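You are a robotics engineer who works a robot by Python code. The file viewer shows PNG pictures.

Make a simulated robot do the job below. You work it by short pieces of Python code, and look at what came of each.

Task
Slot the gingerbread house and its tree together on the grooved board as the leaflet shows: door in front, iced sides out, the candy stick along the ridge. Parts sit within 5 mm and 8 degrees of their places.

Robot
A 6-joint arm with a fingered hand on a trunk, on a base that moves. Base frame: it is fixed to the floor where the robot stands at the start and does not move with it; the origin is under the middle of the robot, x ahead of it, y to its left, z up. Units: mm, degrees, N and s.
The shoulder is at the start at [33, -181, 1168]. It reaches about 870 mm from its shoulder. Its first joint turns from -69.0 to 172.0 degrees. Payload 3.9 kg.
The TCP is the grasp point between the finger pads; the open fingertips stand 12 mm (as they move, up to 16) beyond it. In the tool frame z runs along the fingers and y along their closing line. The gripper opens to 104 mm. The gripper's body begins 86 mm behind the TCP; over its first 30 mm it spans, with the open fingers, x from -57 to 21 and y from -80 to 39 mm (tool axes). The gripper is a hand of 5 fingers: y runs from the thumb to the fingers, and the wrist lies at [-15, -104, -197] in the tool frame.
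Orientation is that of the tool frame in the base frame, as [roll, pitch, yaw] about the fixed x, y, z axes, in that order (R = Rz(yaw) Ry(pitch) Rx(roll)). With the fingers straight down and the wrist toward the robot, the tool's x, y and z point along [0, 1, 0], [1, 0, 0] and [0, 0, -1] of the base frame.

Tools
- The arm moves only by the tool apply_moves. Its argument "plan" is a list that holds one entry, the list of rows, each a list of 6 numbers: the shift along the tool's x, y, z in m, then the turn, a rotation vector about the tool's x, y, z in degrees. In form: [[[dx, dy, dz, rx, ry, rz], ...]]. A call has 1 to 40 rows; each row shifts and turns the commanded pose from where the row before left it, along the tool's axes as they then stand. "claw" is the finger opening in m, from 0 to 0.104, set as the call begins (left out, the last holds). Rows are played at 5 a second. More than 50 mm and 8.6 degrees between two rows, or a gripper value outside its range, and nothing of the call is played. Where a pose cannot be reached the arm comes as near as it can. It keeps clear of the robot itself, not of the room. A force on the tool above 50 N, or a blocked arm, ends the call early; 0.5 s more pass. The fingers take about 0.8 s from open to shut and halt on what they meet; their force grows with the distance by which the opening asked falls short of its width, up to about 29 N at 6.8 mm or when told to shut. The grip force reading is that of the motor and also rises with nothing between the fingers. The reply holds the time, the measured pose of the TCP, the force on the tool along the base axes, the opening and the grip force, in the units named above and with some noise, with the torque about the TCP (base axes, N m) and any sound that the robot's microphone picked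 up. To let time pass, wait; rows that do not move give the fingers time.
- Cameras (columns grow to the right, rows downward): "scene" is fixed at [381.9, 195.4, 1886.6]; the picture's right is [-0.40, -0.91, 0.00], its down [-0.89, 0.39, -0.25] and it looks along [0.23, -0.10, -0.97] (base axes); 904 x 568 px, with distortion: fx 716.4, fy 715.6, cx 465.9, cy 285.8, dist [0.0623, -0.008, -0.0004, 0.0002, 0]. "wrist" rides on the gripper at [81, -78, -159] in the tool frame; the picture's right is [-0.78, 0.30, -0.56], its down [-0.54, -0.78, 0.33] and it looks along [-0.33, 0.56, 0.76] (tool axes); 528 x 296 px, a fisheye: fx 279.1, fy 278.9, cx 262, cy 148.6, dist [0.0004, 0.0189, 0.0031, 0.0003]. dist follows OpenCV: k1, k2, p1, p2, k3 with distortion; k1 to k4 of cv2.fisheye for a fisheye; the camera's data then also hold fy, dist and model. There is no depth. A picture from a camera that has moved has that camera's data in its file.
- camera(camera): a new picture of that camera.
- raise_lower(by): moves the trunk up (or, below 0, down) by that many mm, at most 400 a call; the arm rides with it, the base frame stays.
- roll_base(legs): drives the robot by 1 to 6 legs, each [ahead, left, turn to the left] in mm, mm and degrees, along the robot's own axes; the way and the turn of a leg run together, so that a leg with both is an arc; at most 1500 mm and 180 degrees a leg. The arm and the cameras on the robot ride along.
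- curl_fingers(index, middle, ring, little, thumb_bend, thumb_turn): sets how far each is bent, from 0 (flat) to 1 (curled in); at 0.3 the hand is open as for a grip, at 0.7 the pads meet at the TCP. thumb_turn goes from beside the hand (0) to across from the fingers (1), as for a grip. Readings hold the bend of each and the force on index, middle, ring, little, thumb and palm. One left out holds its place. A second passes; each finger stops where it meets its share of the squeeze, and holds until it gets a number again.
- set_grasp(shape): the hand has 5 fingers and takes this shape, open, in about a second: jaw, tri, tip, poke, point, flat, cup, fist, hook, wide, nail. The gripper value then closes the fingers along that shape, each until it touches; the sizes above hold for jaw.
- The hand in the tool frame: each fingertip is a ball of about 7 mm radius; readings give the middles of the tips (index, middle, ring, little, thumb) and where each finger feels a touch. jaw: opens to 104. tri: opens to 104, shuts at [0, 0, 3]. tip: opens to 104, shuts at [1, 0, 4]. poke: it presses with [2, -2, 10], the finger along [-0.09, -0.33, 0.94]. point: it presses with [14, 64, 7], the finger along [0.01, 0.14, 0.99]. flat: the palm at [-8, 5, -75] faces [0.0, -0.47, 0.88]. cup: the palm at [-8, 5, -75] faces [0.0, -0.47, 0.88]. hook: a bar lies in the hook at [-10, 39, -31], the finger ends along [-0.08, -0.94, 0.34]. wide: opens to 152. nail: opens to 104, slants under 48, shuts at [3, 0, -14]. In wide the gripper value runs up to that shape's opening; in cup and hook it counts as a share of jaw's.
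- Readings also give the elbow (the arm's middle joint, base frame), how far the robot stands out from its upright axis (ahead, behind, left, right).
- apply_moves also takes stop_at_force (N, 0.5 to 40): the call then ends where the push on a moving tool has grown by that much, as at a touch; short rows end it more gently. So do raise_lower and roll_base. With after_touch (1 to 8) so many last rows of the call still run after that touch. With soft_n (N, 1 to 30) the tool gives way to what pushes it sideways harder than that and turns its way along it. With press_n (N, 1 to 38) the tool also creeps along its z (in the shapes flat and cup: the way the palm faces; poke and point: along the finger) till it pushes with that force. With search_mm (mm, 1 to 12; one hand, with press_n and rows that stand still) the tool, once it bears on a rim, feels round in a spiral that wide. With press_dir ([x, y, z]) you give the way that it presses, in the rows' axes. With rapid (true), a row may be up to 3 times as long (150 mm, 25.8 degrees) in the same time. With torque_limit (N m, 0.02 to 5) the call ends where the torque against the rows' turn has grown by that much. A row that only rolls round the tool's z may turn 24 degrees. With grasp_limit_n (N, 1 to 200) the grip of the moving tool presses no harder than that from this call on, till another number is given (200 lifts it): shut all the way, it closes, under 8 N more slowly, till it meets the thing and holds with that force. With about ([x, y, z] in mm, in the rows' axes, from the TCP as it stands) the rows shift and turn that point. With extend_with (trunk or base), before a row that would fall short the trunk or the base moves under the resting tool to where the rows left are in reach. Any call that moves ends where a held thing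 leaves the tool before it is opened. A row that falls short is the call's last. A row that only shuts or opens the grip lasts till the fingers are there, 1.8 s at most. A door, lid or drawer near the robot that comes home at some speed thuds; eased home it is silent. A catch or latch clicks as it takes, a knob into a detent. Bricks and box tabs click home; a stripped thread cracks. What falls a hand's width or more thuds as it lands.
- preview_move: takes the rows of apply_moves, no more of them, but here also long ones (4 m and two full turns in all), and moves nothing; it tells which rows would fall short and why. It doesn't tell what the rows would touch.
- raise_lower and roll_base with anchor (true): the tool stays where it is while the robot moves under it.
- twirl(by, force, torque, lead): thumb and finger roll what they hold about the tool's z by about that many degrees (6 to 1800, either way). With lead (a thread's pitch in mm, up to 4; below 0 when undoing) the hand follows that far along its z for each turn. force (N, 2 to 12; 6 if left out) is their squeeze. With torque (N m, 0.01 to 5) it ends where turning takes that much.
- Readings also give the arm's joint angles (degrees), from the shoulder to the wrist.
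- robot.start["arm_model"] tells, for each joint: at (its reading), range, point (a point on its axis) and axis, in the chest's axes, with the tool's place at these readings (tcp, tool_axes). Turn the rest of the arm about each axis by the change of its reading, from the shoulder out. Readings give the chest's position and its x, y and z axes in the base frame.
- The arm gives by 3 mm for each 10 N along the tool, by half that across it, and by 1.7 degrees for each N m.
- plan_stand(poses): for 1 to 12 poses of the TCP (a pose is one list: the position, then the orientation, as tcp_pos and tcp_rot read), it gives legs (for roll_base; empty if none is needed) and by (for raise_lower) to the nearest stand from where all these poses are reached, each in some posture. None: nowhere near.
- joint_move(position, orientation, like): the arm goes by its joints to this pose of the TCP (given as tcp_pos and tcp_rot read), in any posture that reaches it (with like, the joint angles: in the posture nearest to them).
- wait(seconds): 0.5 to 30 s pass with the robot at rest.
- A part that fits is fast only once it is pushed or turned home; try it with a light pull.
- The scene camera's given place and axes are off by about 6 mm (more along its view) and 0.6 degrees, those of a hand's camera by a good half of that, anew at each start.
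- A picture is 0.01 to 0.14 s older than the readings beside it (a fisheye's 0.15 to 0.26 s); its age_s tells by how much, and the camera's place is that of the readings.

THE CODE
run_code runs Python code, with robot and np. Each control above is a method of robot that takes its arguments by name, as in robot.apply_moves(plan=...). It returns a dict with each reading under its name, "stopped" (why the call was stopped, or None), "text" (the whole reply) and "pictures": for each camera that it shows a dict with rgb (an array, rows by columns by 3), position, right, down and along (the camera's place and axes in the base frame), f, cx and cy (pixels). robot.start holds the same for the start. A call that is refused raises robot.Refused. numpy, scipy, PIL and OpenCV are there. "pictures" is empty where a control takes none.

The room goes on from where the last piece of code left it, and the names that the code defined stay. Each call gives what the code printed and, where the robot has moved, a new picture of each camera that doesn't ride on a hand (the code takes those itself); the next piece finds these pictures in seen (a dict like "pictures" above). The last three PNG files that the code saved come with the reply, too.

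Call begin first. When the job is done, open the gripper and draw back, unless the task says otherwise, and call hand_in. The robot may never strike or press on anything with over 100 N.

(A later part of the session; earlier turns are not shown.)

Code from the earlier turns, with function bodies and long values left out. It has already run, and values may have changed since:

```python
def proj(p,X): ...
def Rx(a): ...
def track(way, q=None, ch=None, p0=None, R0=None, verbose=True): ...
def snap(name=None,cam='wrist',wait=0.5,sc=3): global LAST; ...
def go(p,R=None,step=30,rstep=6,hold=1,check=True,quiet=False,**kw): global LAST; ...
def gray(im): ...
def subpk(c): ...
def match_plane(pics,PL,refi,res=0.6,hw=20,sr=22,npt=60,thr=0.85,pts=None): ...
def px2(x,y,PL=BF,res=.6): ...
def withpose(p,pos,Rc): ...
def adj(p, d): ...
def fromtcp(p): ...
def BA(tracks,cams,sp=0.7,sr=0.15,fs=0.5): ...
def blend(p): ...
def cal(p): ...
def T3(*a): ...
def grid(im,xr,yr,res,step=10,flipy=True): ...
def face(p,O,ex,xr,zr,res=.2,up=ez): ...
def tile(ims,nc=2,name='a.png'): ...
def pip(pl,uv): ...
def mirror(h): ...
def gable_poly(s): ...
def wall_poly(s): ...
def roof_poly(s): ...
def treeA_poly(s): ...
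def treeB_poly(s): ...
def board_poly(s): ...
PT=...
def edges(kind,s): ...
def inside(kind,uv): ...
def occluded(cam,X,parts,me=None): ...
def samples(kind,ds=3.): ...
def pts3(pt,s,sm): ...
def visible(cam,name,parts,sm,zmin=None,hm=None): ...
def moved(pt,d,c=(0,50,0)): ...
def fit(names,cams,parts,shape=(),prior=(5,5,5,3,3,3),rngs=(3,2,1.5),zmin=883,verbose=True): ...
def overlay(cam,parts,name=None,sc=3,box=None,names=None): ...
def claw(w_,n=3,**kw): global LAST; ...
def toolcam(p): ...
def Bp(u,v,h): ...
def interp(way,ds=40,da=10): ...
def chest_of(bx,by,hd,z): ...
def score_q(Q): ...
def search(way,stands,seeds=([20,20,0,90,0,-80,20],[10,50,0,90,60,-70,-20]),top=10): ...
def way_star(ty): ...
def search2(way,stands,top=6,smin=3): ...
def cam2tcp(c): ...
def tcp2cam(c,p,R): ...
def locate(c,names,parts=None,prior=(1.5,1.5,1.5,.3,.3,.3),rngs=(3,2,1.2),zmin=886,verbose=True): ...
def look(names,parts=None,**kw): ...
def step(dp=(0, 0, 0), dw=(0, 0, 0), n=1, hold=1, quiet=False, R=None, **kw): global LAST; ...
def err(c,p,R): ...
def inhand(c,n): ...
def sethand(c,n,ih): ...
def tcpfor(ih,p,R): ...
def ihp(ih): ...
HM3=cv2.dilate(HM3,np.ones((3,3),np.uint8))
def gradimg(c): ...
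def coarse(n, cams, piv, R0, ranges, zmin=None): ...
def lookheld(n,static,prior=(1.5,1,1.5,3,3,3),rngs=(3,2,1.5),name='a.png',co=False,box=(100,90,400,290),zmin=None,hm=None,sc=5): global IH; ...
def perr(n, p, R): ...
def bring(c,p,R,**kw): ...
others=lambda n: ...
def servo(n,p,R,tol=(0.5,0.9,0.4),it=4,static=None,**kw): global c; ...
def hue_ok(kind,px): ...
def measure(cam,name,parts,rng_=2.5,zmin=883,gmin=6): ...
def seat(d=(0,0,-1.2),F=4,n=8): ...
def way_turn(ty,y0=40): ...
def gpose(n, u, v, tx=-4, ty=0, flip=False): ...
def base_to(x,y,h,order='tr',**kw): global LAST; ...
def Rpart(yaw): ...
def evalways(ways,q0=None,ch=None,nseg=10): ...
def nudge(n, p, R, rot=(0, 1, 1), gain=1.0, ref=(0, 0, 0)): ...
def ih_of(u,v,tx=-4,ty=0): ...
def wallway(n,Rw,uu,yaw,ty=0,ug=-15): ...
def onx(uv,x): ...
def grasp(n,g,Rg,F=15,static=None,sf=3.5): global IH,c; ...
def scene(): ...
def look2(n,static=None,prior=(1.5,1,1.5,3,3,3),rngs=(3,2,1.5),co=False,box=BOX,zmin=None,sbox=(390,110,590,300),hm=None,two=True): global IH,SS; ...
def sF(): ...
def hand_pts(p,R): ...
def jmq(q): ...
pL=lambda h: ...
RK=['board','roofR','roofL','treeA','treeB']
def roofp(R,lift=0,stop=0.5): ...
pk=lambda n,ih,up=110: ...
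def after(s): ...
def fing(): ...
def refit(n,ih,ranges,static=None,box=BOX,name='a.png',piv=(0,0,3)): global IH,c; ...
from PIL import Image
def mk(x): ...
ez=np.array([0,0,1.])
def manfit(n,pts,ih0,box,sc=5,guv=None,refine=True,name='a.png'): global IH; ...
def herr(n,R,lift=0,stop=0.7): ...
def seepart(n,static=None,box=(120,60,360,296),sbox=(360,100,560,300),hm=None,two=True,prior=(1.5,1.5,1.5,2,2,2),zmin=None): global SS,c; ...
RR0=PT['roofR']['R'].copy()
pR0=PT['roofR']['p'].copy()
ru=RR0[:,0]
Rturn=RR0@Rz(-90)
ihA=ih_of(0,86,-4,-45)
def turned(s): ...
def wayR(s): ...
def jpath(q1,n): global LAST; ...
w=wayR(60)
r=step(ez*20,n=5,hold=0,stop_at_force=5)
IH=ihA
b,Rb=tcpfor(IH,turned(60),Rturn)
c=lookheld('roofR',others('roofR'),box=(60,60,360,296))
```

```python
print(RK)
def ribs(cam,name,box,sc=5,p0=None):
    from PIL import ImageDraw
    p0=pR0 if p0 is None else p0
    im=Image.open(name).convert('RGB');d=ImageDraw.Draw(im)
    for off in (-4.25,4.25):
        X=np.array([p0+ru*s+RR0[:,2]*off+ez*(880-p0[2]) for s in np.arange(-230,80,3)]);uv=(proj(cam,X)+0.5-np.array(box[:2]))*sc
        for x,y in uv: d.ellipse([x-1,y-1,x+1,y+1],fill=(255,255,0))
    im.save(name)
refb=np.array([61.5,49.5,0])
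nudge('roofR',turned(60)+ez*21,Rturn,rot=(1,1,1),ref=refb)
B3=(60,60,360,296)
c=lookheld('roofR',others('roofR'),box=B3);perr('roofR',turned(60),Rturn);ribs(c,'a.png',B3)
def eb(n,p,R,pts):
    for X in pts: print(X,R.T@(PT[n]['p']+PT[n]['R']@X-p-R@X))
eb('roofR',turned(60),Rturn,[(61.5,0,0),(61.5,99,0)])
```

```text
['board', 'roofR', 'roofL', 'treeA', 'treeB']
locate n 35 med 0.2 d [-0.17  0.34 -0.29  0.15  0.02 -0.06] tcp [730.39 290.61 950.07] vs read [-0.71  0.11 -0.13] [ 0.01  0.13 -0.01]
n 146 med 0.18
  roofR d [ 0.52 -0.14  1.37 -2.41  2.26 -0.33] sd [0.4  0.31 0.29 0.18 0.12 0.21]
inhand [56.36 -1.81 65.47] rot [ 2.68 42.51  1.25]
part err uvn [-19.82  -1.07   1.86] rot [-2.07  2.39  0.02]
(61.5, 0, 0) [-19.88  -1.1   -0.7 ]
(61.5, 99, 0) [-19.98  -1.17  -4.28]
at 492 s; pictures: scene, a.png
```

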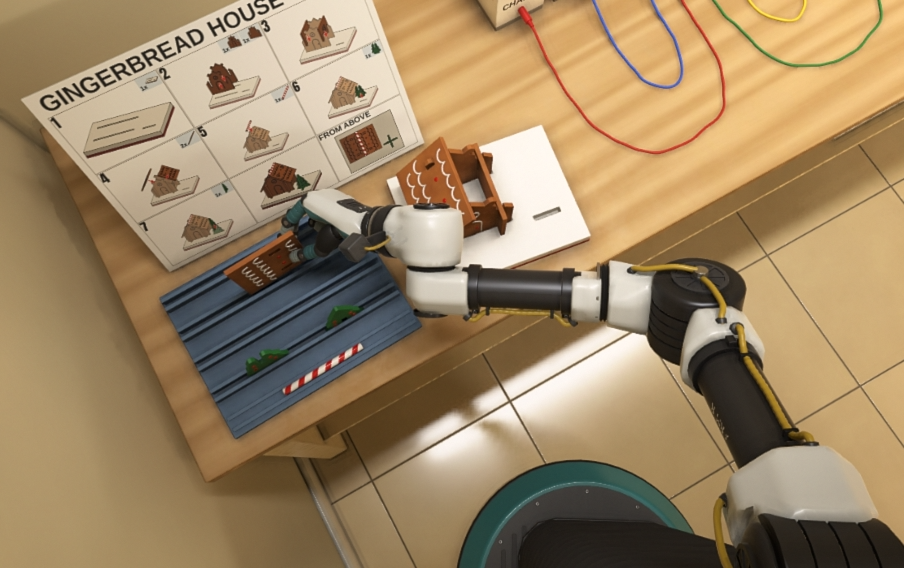

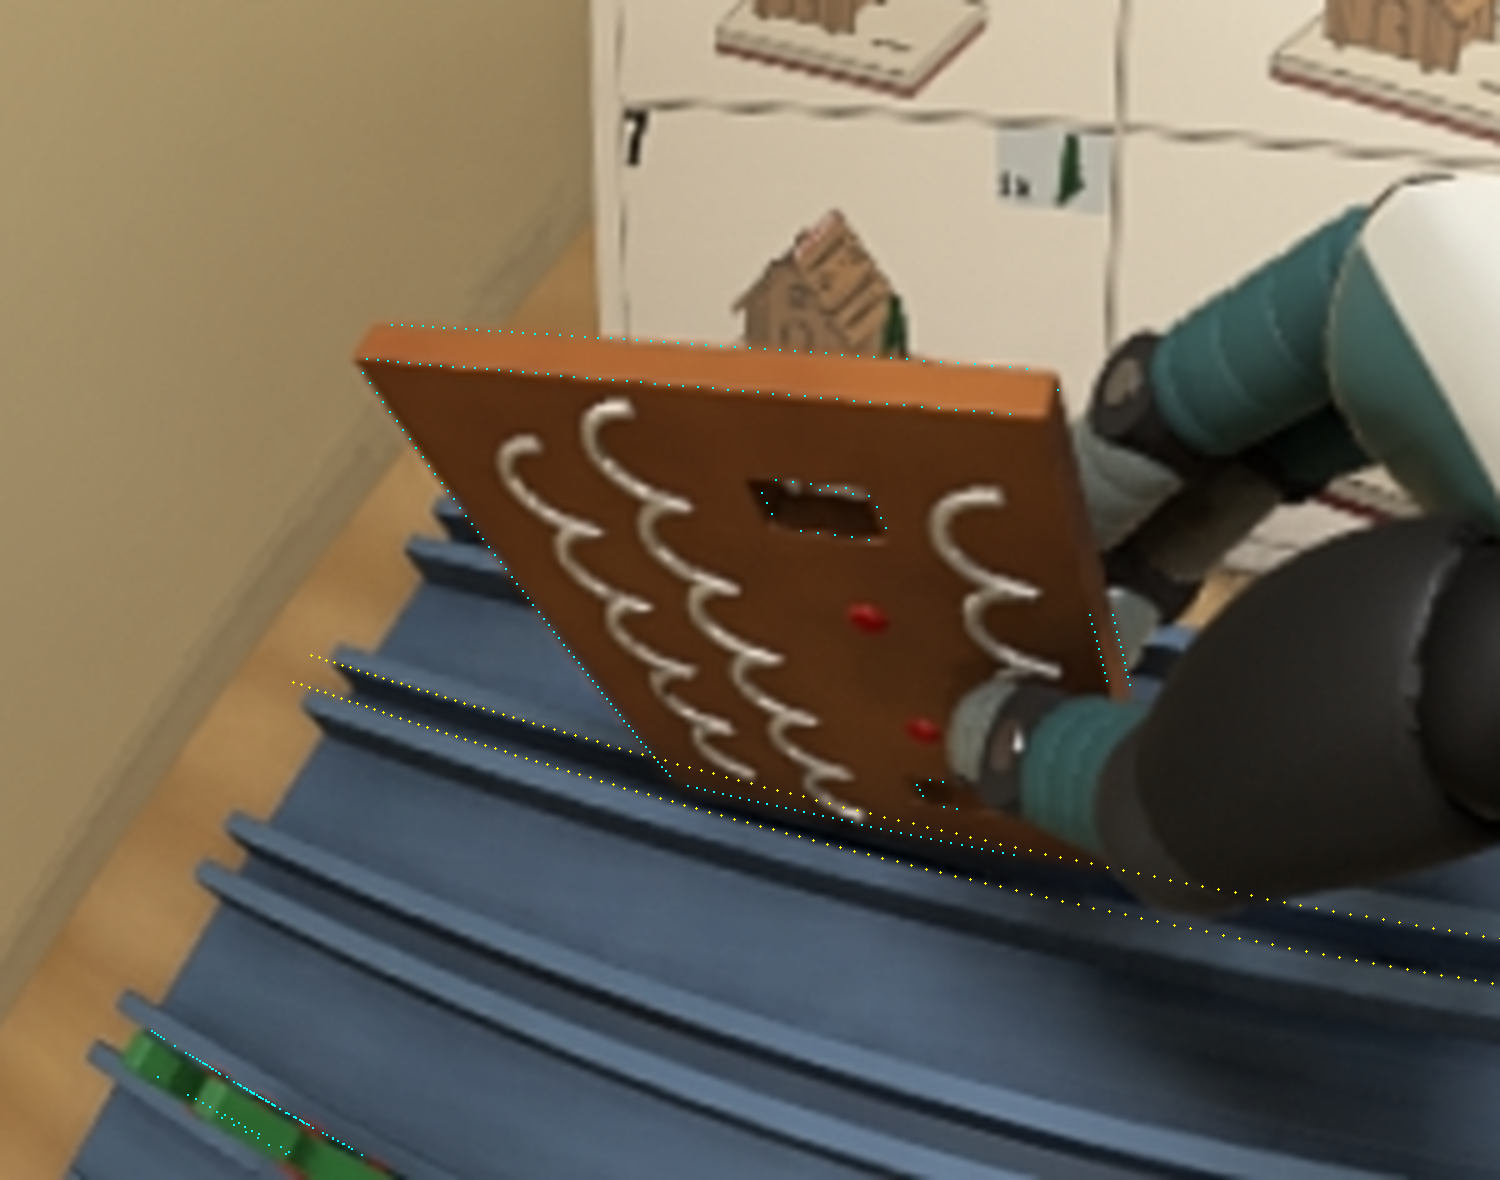

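```python
nudge('roofR',turned(60)+ez*19,Rturn,rot=(1,1,1),ref=refb)
for i in range(3):
    c=lookheld('roofR',others('roofR'),box=B3);eb('roofR',turned(60),Rturn,[(61.5,0,0),(61.5,99,0)]);fing()
ribs(c,'a.png',B3)
```

```text
locate n 32 med 0.18 d [-0.42  0.75 -0.73 -0.01  0.   -0.05] tcp [729.56 288.36 949.44] vs read [-1.14 -0.04  0.34] [ 0.03 -0.02 -0.08]
n 147 med 0.19
  roofR d [-0.18  0.2   0.37  0.84 -0.66  0.69] sd [0.41 0.28 0.27 0.17 0.1  0.19]
inhand [55.9  -1.46 65.62] rot [ 2.14 41.79  2.17]
(61.5, 0, 0) [-19.35   1.57   0.25]
(61.5, 99, 0) [-19.93   1.56   1.52]
[[7.9, 8.5, 3.6], [-9.3, 8.3, 3.2], [-24.1, -4.2, -65.8], [-36.9, -6.1, -71.1], [-1.5, -8.1, 3.2]] [6.5, 6.8, 0.0, 0.0, 13.2, 0.0] [[8.6, 3.6, 2.3], [-8.5, 4.6, 2.6], None, None, [-0.8, -2.5, 3.4]] 13.8
locate n 30 med 0.19 d [-0.43  0.78 -0.75 -0.02 -0.   -0.05] tcp [729.57 288.37 949.57] vs read [-1.13 -0.03  0.37] [ 0.04 -0.04 -0.08]
n 149 med 0.18
  roofR d [-0.06  0.03  0.04  0.03  0.01  0.03] sd [0.39 0.28 0.27 0.17 0.1  0.19]
inhand [55.91 -1.47 65.58] rot [ 2.1  41.76  2.17]
(61.5, 0, 0) [-19.52   1.62   0.22]
(61.5, 99, 0) [-20.15   1.61   1.55]
[[7.9, 8.5, 3.6], [-9.3, 8.3, 3.2], [-24.1, -4.2, -65.8], [-36.9, -6.1, -71.1], [-1.5, -8.1, 3.2]] [6.6, 6.7, 0.0, 0.1, 13.2, 0.0] [[8.2, 4.6, 3.1], [-8.5, 3.5, 3.1], None, None, [-1.1, -2.2, 2.9]] 13.6
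locate n 30 med 0.17 d [-0.43  0.75 -0.74 -0.02 -0.   -0.05] tcp [729.58 288.38 949.52] vs read [-1.12 -0.02  0.32] [ 0.04 -0.03 -0.08]
n 144 med 0.2
  roofR d [-0.02  0.04  0.02  0.   -0.01 -0.01] sd [0.4  0.29 0.27 0.17 0.11 0.19]
inhand [55.9  -1.49 65.53] rot [ 2.1  41.77  2.18]
(61.5, 0, 0) [-19.5    1.64   0.24]
(61.5, 99, 0) [-20.11   1.63   1.57]
[[7.9, 8.5, 3.6], [-9.3, 8.3, 3.2], [-24.1, -4.2, -65.8], [-36.9, -6.1, -71.1], [-1.5, -8.1, 3.2]] [6.4, 6.8, 0.0, 0.0, 13.2, 0.0] [[8.0, 3.8, 2.9], [-9.0, 3.8, 3.3], None, None, [-1.4, -2.5, 3.3]] 14.0
at 494 s; pictures: scene, a.png
```

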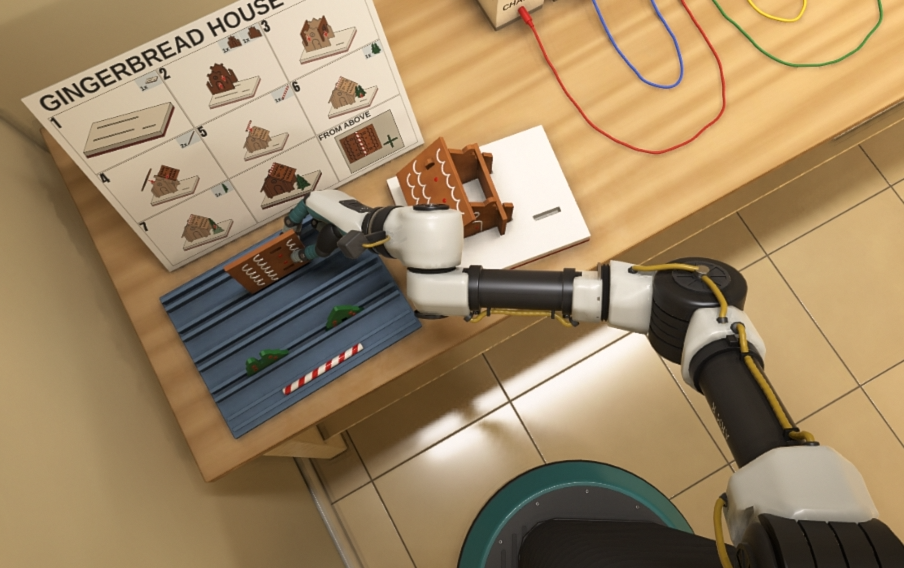

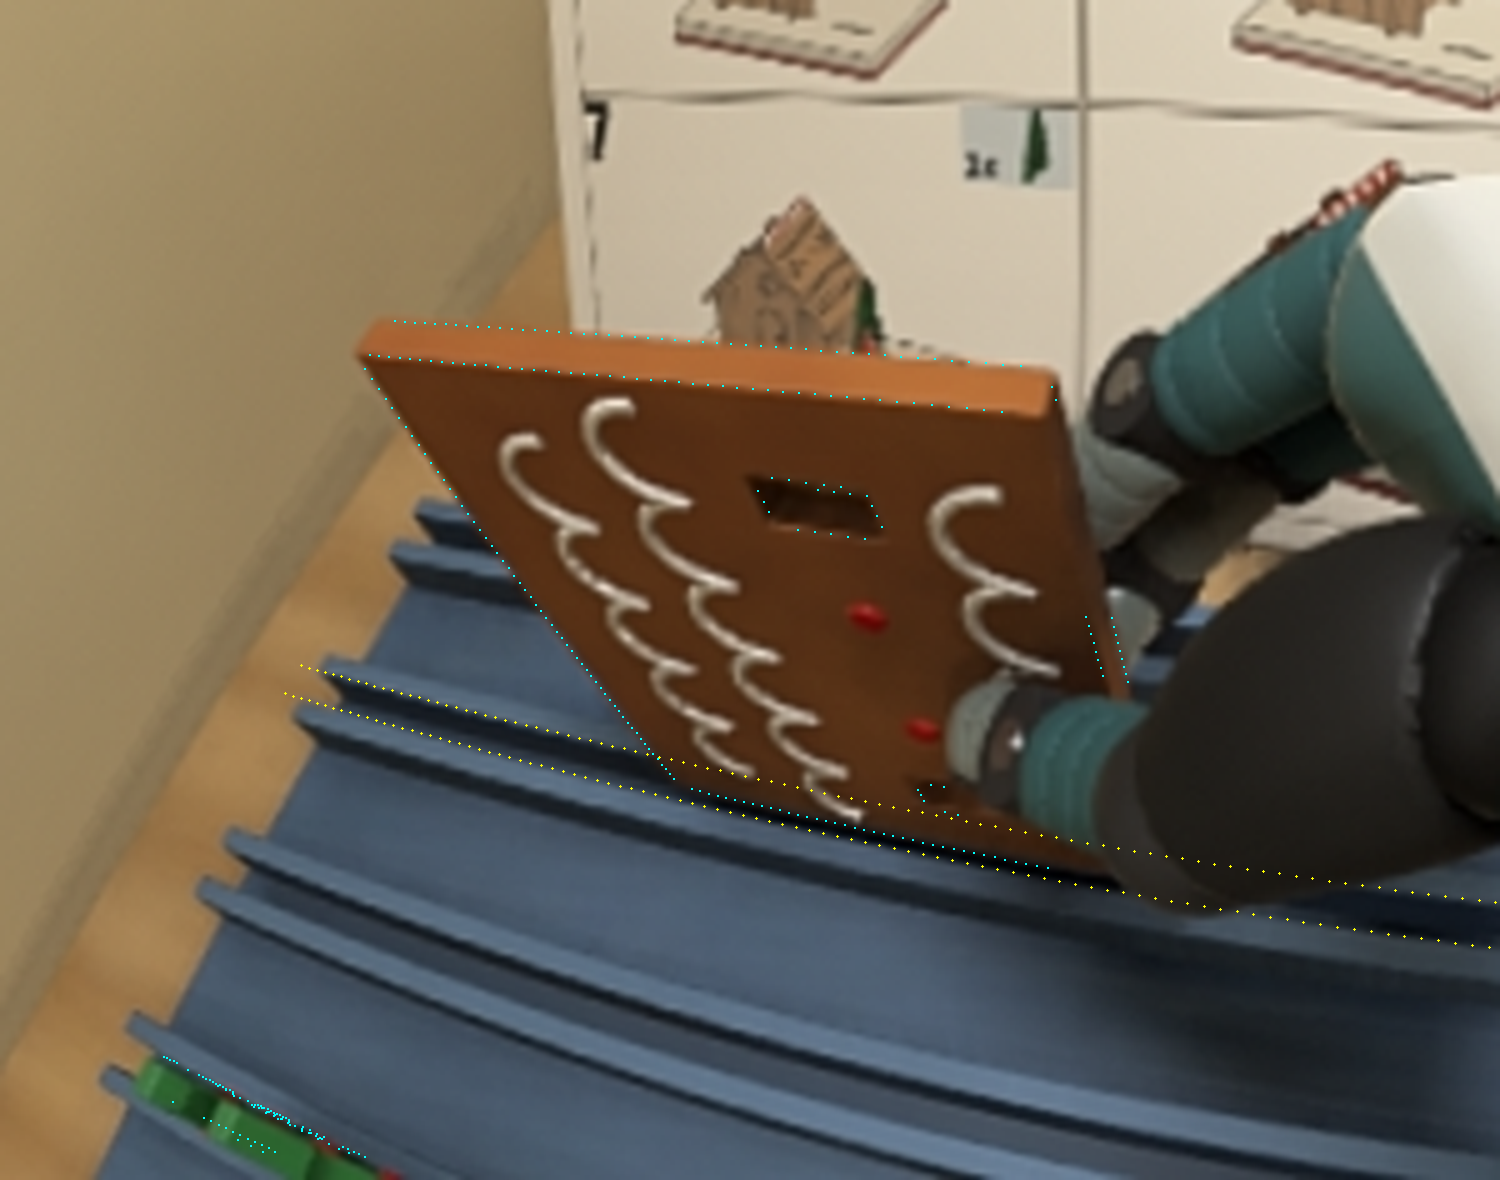

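```python
nudge('roofR',turned(60)+ez*17+Rturn[:,1]*1.6,Rturn,rot=(1,0,1),ref=refb)
c=lookheld('roofR',others('roofR'),box=B3);eb('roofR',turned(60),Rturn,[(61.5,0,0),(61.5,99,0)])
r=step(-ez*9,n=6,hold=2,stop_at_force=2);fing()
c=lookheld('roofR',others('roofR'),box=B3);eb('roofR',turned(60),Rturn,[(61.5,0,0),(61.5,99,0)])
ribs(c,'a.png',B3)
```

```text
locate n 36 med 0.25 d [ 0.01 -0.11  0.17 -0.1  -0.07 -0.05] tcp [732.47 288.28 946.4 ] vs read [1.17 0.08 0.2 ] [-0.04 -0.04 -0.19]
n 148 med 0.16
  roofR d [ 0.01 -0.16 -0.21 -0.09  0.18 -0.23] sd [0.39 0.29 0.26 0.17 0.1  0.19]
inhand [56.15 -1.35 65.53] rot [ 2.12 42.    1.98]
(61.5, 0, 0) [-16.58   1.71  -2.07]
(61.5, 99, 0) [-16.76   1.71  -1.96]
{'stopped': "stopped in row 4: the force on the tool changed by as much as was asked; the commanded pose now lies on the row's line, as far along as the tool got", 'tcp_pos': [732.3, 290.0, 944.7], 'tcp_rot': [176.4, -47.8, 99.8], 'contact_force': [-0.2, -0.1, 1.3], 'mean force': None, 'gripper_width': 2.6, 'grip_force': 13.8}
[[7.9, 8.5, 3.6], [-9.3, 8.3, 3.2], [-24.1, -4.2, -65.8], [-36.9, -6.1, -71.1], [-1.5, -8.1, 3.2]] [6.5, 6.5, 0.0, 0.0, 13.2, 0.0] [[8.0, 4.3, 3.7], [-9.2, 3.5, 3.3], None, None, [-0.2, -3.9, 3.5]] 13.8
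locate n 38 med 0.27 d [-0.01  0.03  0.04 -0.02 -0.03 -0.03] tcp [732.58 289.29 945.65] vs read [-0.12 -0.11  0.55] [-0.01  0.02 -0.03]
n 150 med 0.17
  roofR d [-0.03  0.02 -0.12  0.23  0.13  0.25] sd [0.4  0.27 0.26 0.17 0.1  0.19]
inhand [55.99 -1.04 65.65] rot [ 1.86 41.75  1.93]
(61.5, 0, 0) [-15.56   1.08  -2.62]
(61.5, 99, 0) [-16.27   1.08  -2.23]
at 497 s; pictures: scene, a.png
```

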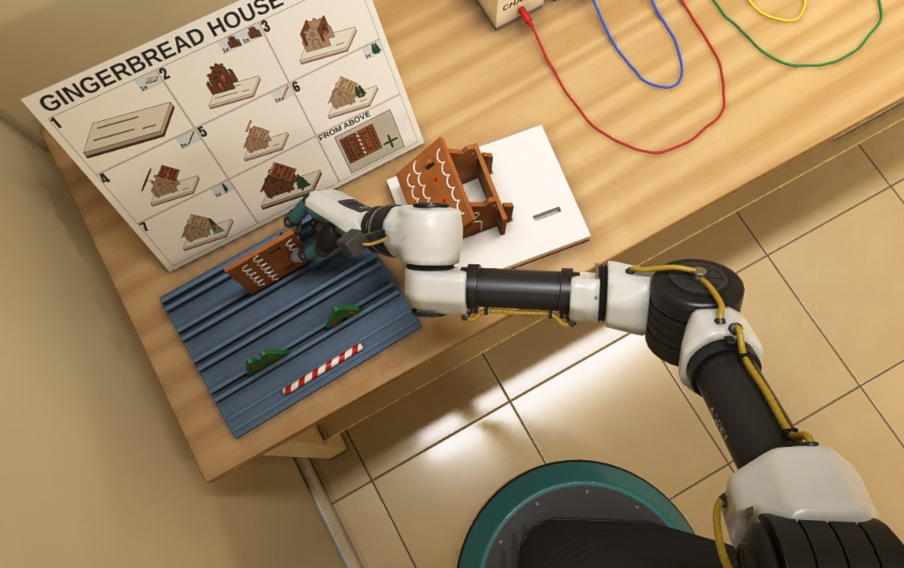

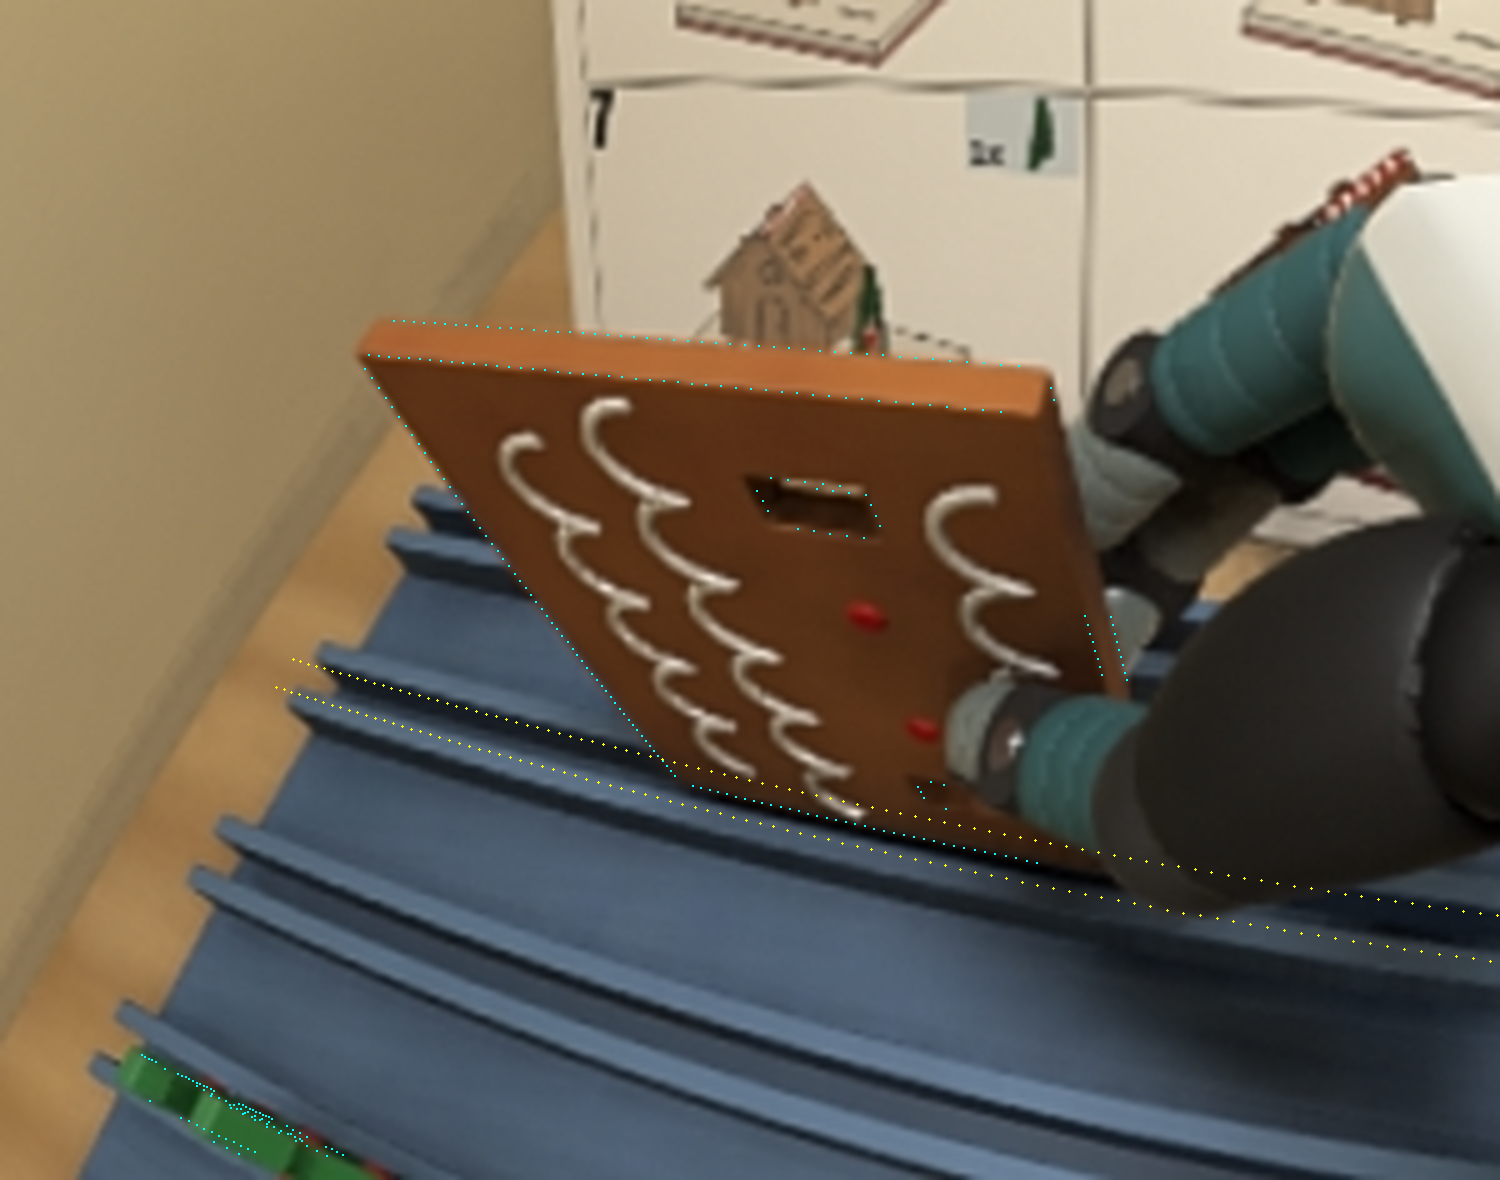

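```python
step(ez*1.0,hold=2)
c=cal(snap());c['hm']=HM3
def zoom(cam,box,name='z.png',sc=10,g=0.6,mul=1.0):
    im=Image.fromarray(cam['rgb']).crop(box).resize(((box[2]-box[0])*sc,(box[3]-box[1])*sc),Image.BICUBIC)
    a=np.clip((np.array(im)/255.*mul),0,1)**g*255;Image.fromarray(a.astype(np.uint8)).save(name)
zoom(c,(160,185,300,255),mul=1.5)
SS=scene();zoom(SS,(215,225,325,305),'b.png',mul=1.3)
```

```text
{'stopped': None, 'tcp_pos': [732.7, 289.4, 945.1], 'tcp_rot': [176.2, -47.8, 99.8], 'contact_force': [0.8, 0.4, 0.4], 'mean force': [-0.58, 0.15, -0.48], 'gripper_width': 2.6, 'grip_force': 13.6}
at 498 s; pictures: scene, z.png, b.png
```

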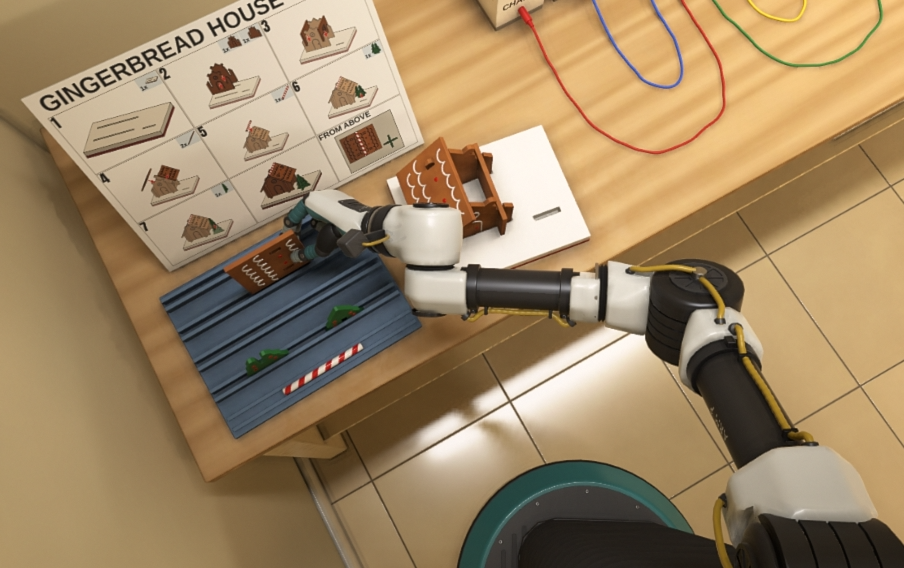

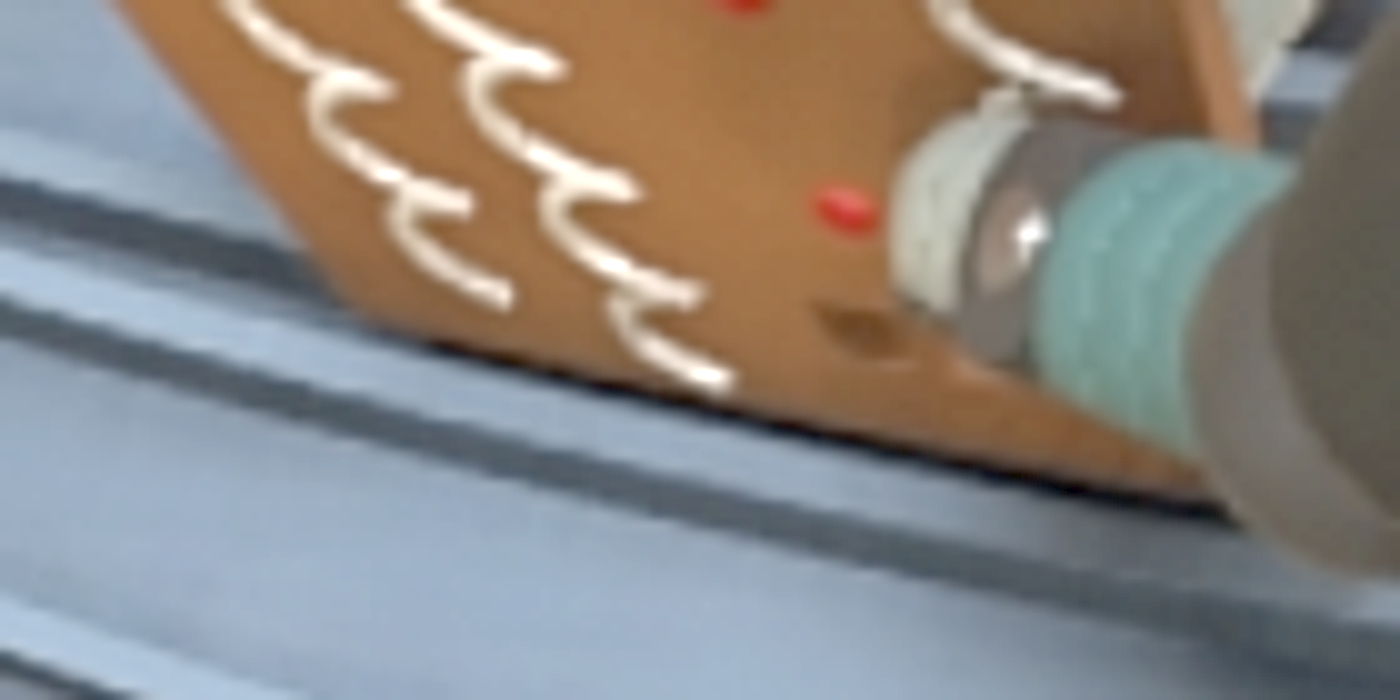

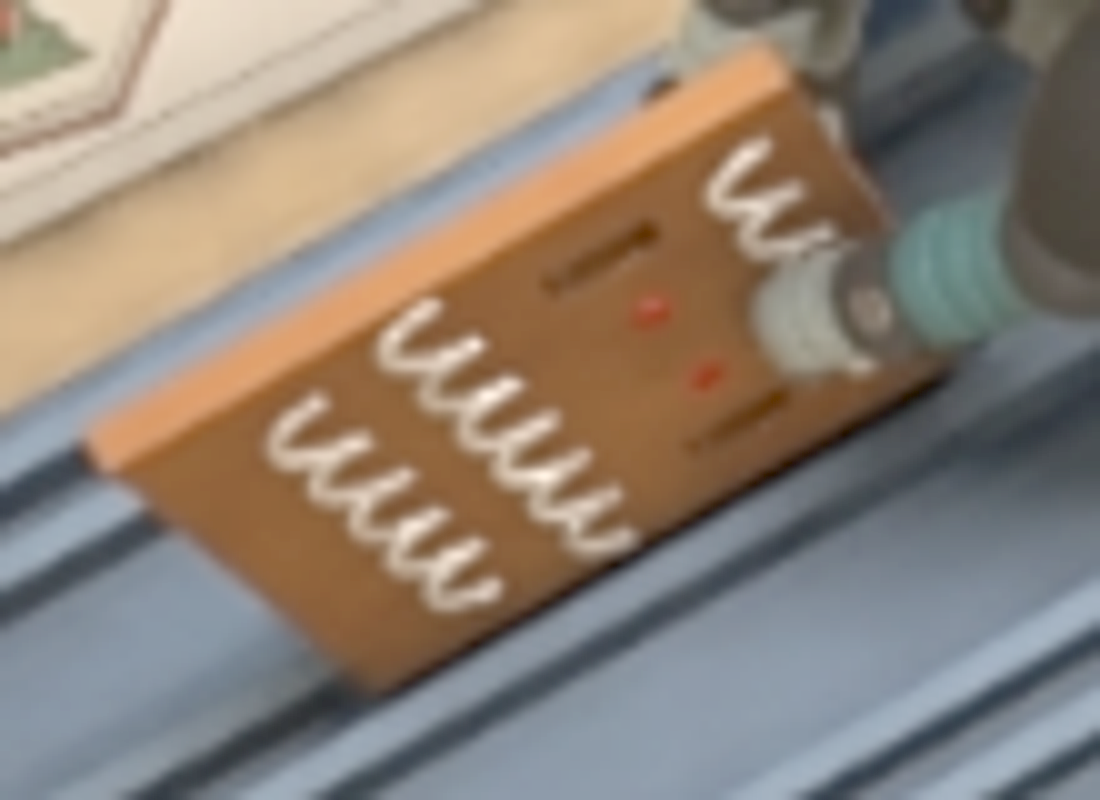

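```python
step(Rturn[:,2]*1.2,hold=2)
c=cal(snap());zoom(c,(160,185,300,255),mul=1.5)
r=step(-ez*8,n=6,hold=2,stop_at_force=2);fing()
c=cal(snap());zoom(c,(160,185,300,255),'b.png',mul=1.5)
```

```text
{'stopped': None, 'tcp_pos': [731.0, 289.1, 945.7], 'tcp_rot': [176.2, -47.8, 99.8], 'contact_force': [0.9, 0.5, -1.1], 'mean force': [-0.07, 0.01, -0.32], 'gripper_width': 2.7, 'grip_force': 14.4}
{'stopped': "stopped in row 3: the force on the tool changed by as much as was asked; the commanded pose now lies on the row's line, as far along as the tool got", 'tcp_pos': [730.9, 289.2, 945.3], 'tcp_rot': [176.4, -47.9, 99.6], 'contact_force': [0.3, 0.4, 0.2], 'mean force': None, 'gripper_width': 1.5, 'grip_force': 14.0}
[[8.7, 7.9, 2.6], [-9.3, 8.3, 3.2], [-24.1, -4.2, -65.8], [-36.9, -6.1, -71.1], [-0.2, -8.9, 3.2]] [6.4, 6.0, 0.0, 0.0, 12.8, 0.0] [[8.7, 2.6, 2.5], [-10.0, 2.5, 2.9], None, None, [0.6, -4.2, 3.9]] 14.0
at 501 s; pictures: scene, z.png, b.png
```

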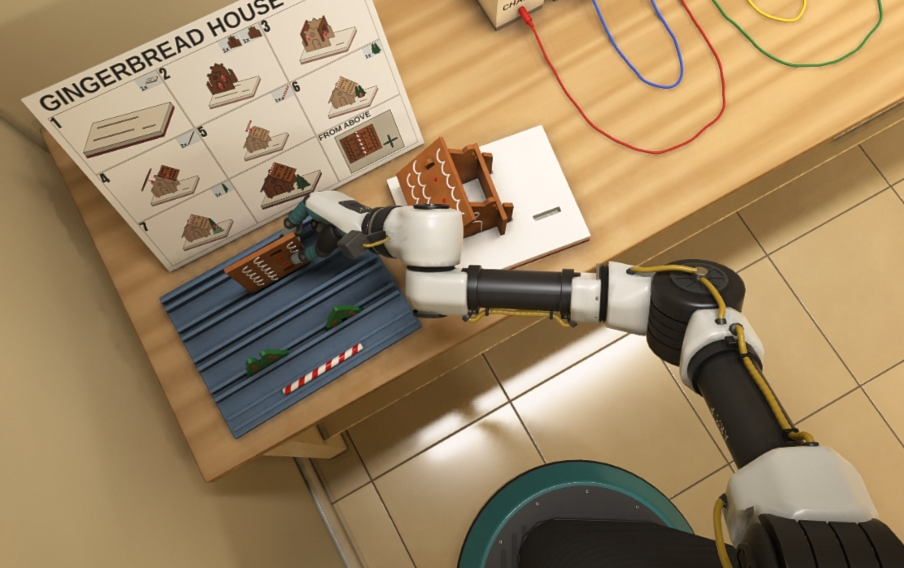

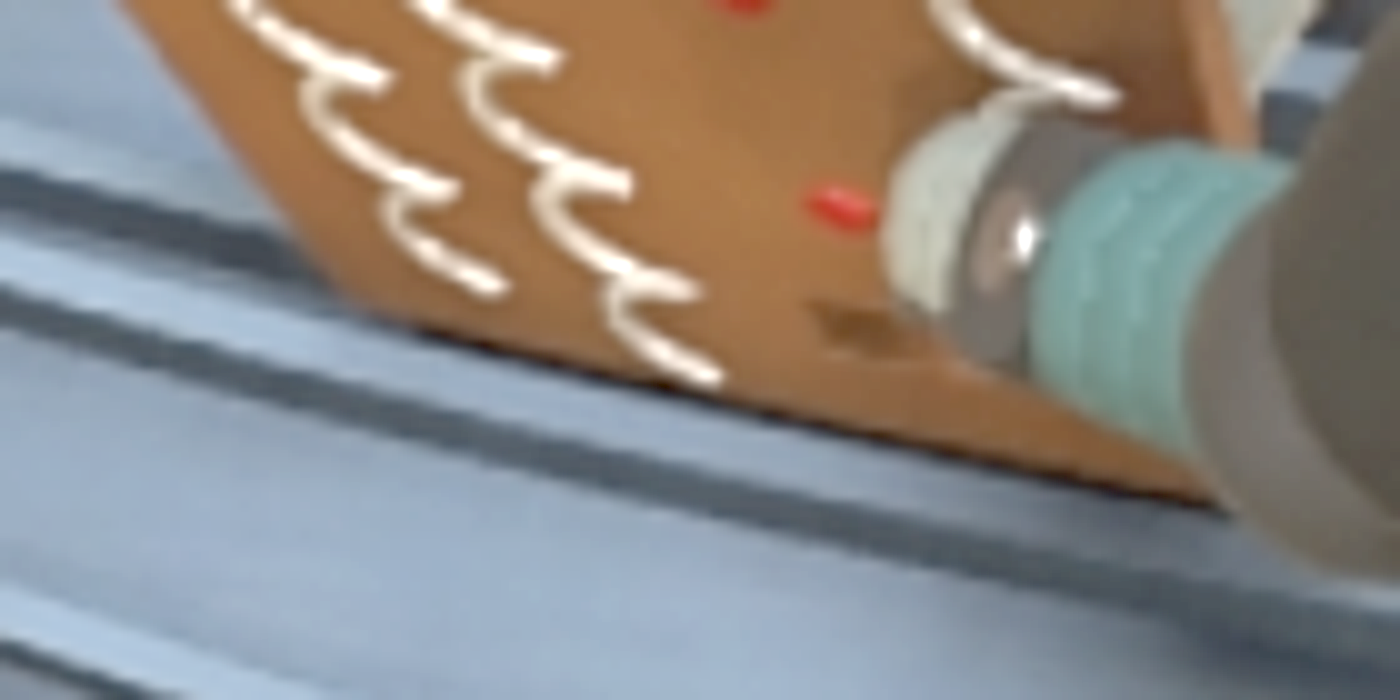

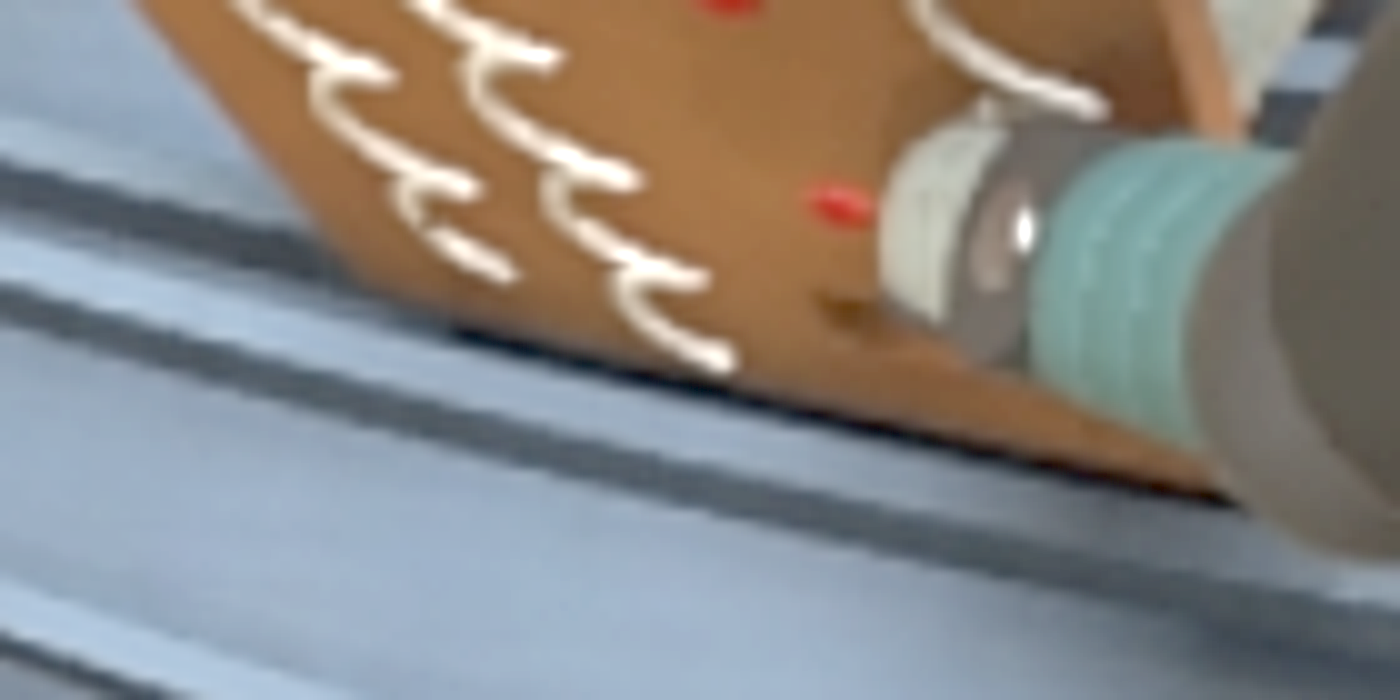

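```python
step(ez*1.5,hold=1)
step(Rturn[:,2]*1.3,hold=2)
c=cal(snap());zoom(c,(160,185,300,255),mul=1.5);fing()
c=lookheld('roofR',others('roofR'),box=B3);eb('roofR',turned(60),Rturn,[(61.5,0,0),(61.5,99,0),(-61.5,0,0),(-61.5,99,0)]);ribs(c,'a.png',B3)
```

```text
{'stopped': None, 'tcp_pos': [730.6, 288.6, 945.8], 'tcp_rot': [176.4, -47.9, 99.6], 'contact_force': [0.0, -0.3, -0.5], 'mean force': None, 'gripper_width': 0.8, 'grip_force': 14.3}
{'stopped': None, 'tcp_pos': [730.0, 288.5, 944.8], 'tcp_rot': [176.3, -47.9, 99.7], 'contact_force': [-0.1, 0.4, -0.7], 'mean force': [0.25, -0.07, -0.4], 'gripper_width': 0.8, 'grip_force': 14.1}
[[9.2, 6.4, 3.3], [-9.3, 8.3, 3.2], [-24.1, -4.2, -65.8], [-36.9, -6.1, -71.1], [0.1, -9.2, 4.2]] [6.1, 6.4, 0.0, 0.0, 12.5, 0.0] [[9.2, 2.6, 2.9], [-8.7, 3.6, 4.0], None, None, [0.2, -4.2, 3.9]] 13.8
locate n 30 med 0.2 d [-0.51  0.85 -0.83  0.01  0.01 -0.06] tcp [728.33 288.08 945.47] vs read [-1.87 -0.52  0.57] [-0.02  0.02 -0.05]
n 137 med 0.18
  roofR d [-0.36 -0.48 -0.43  1.74  3.15 -0.72] sd [0.43 0.35 0.33 0.19 0.14 0.25]
inhand [57.02  0.92 65.39] rot [-0.97 42.46 -0.44]
(61.5, 0, 0) [-16.62   0.42  -3.57]
(61.5, 99, 0) [-15.88   0.36  -0.12]
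(-61.5, 0, 0) [-16.45   1.12   2.87]
(-61.5, 99, 0) [-15.71   1.06   6.32]
at 503 s; pictures: scene, z.png, a.png
```

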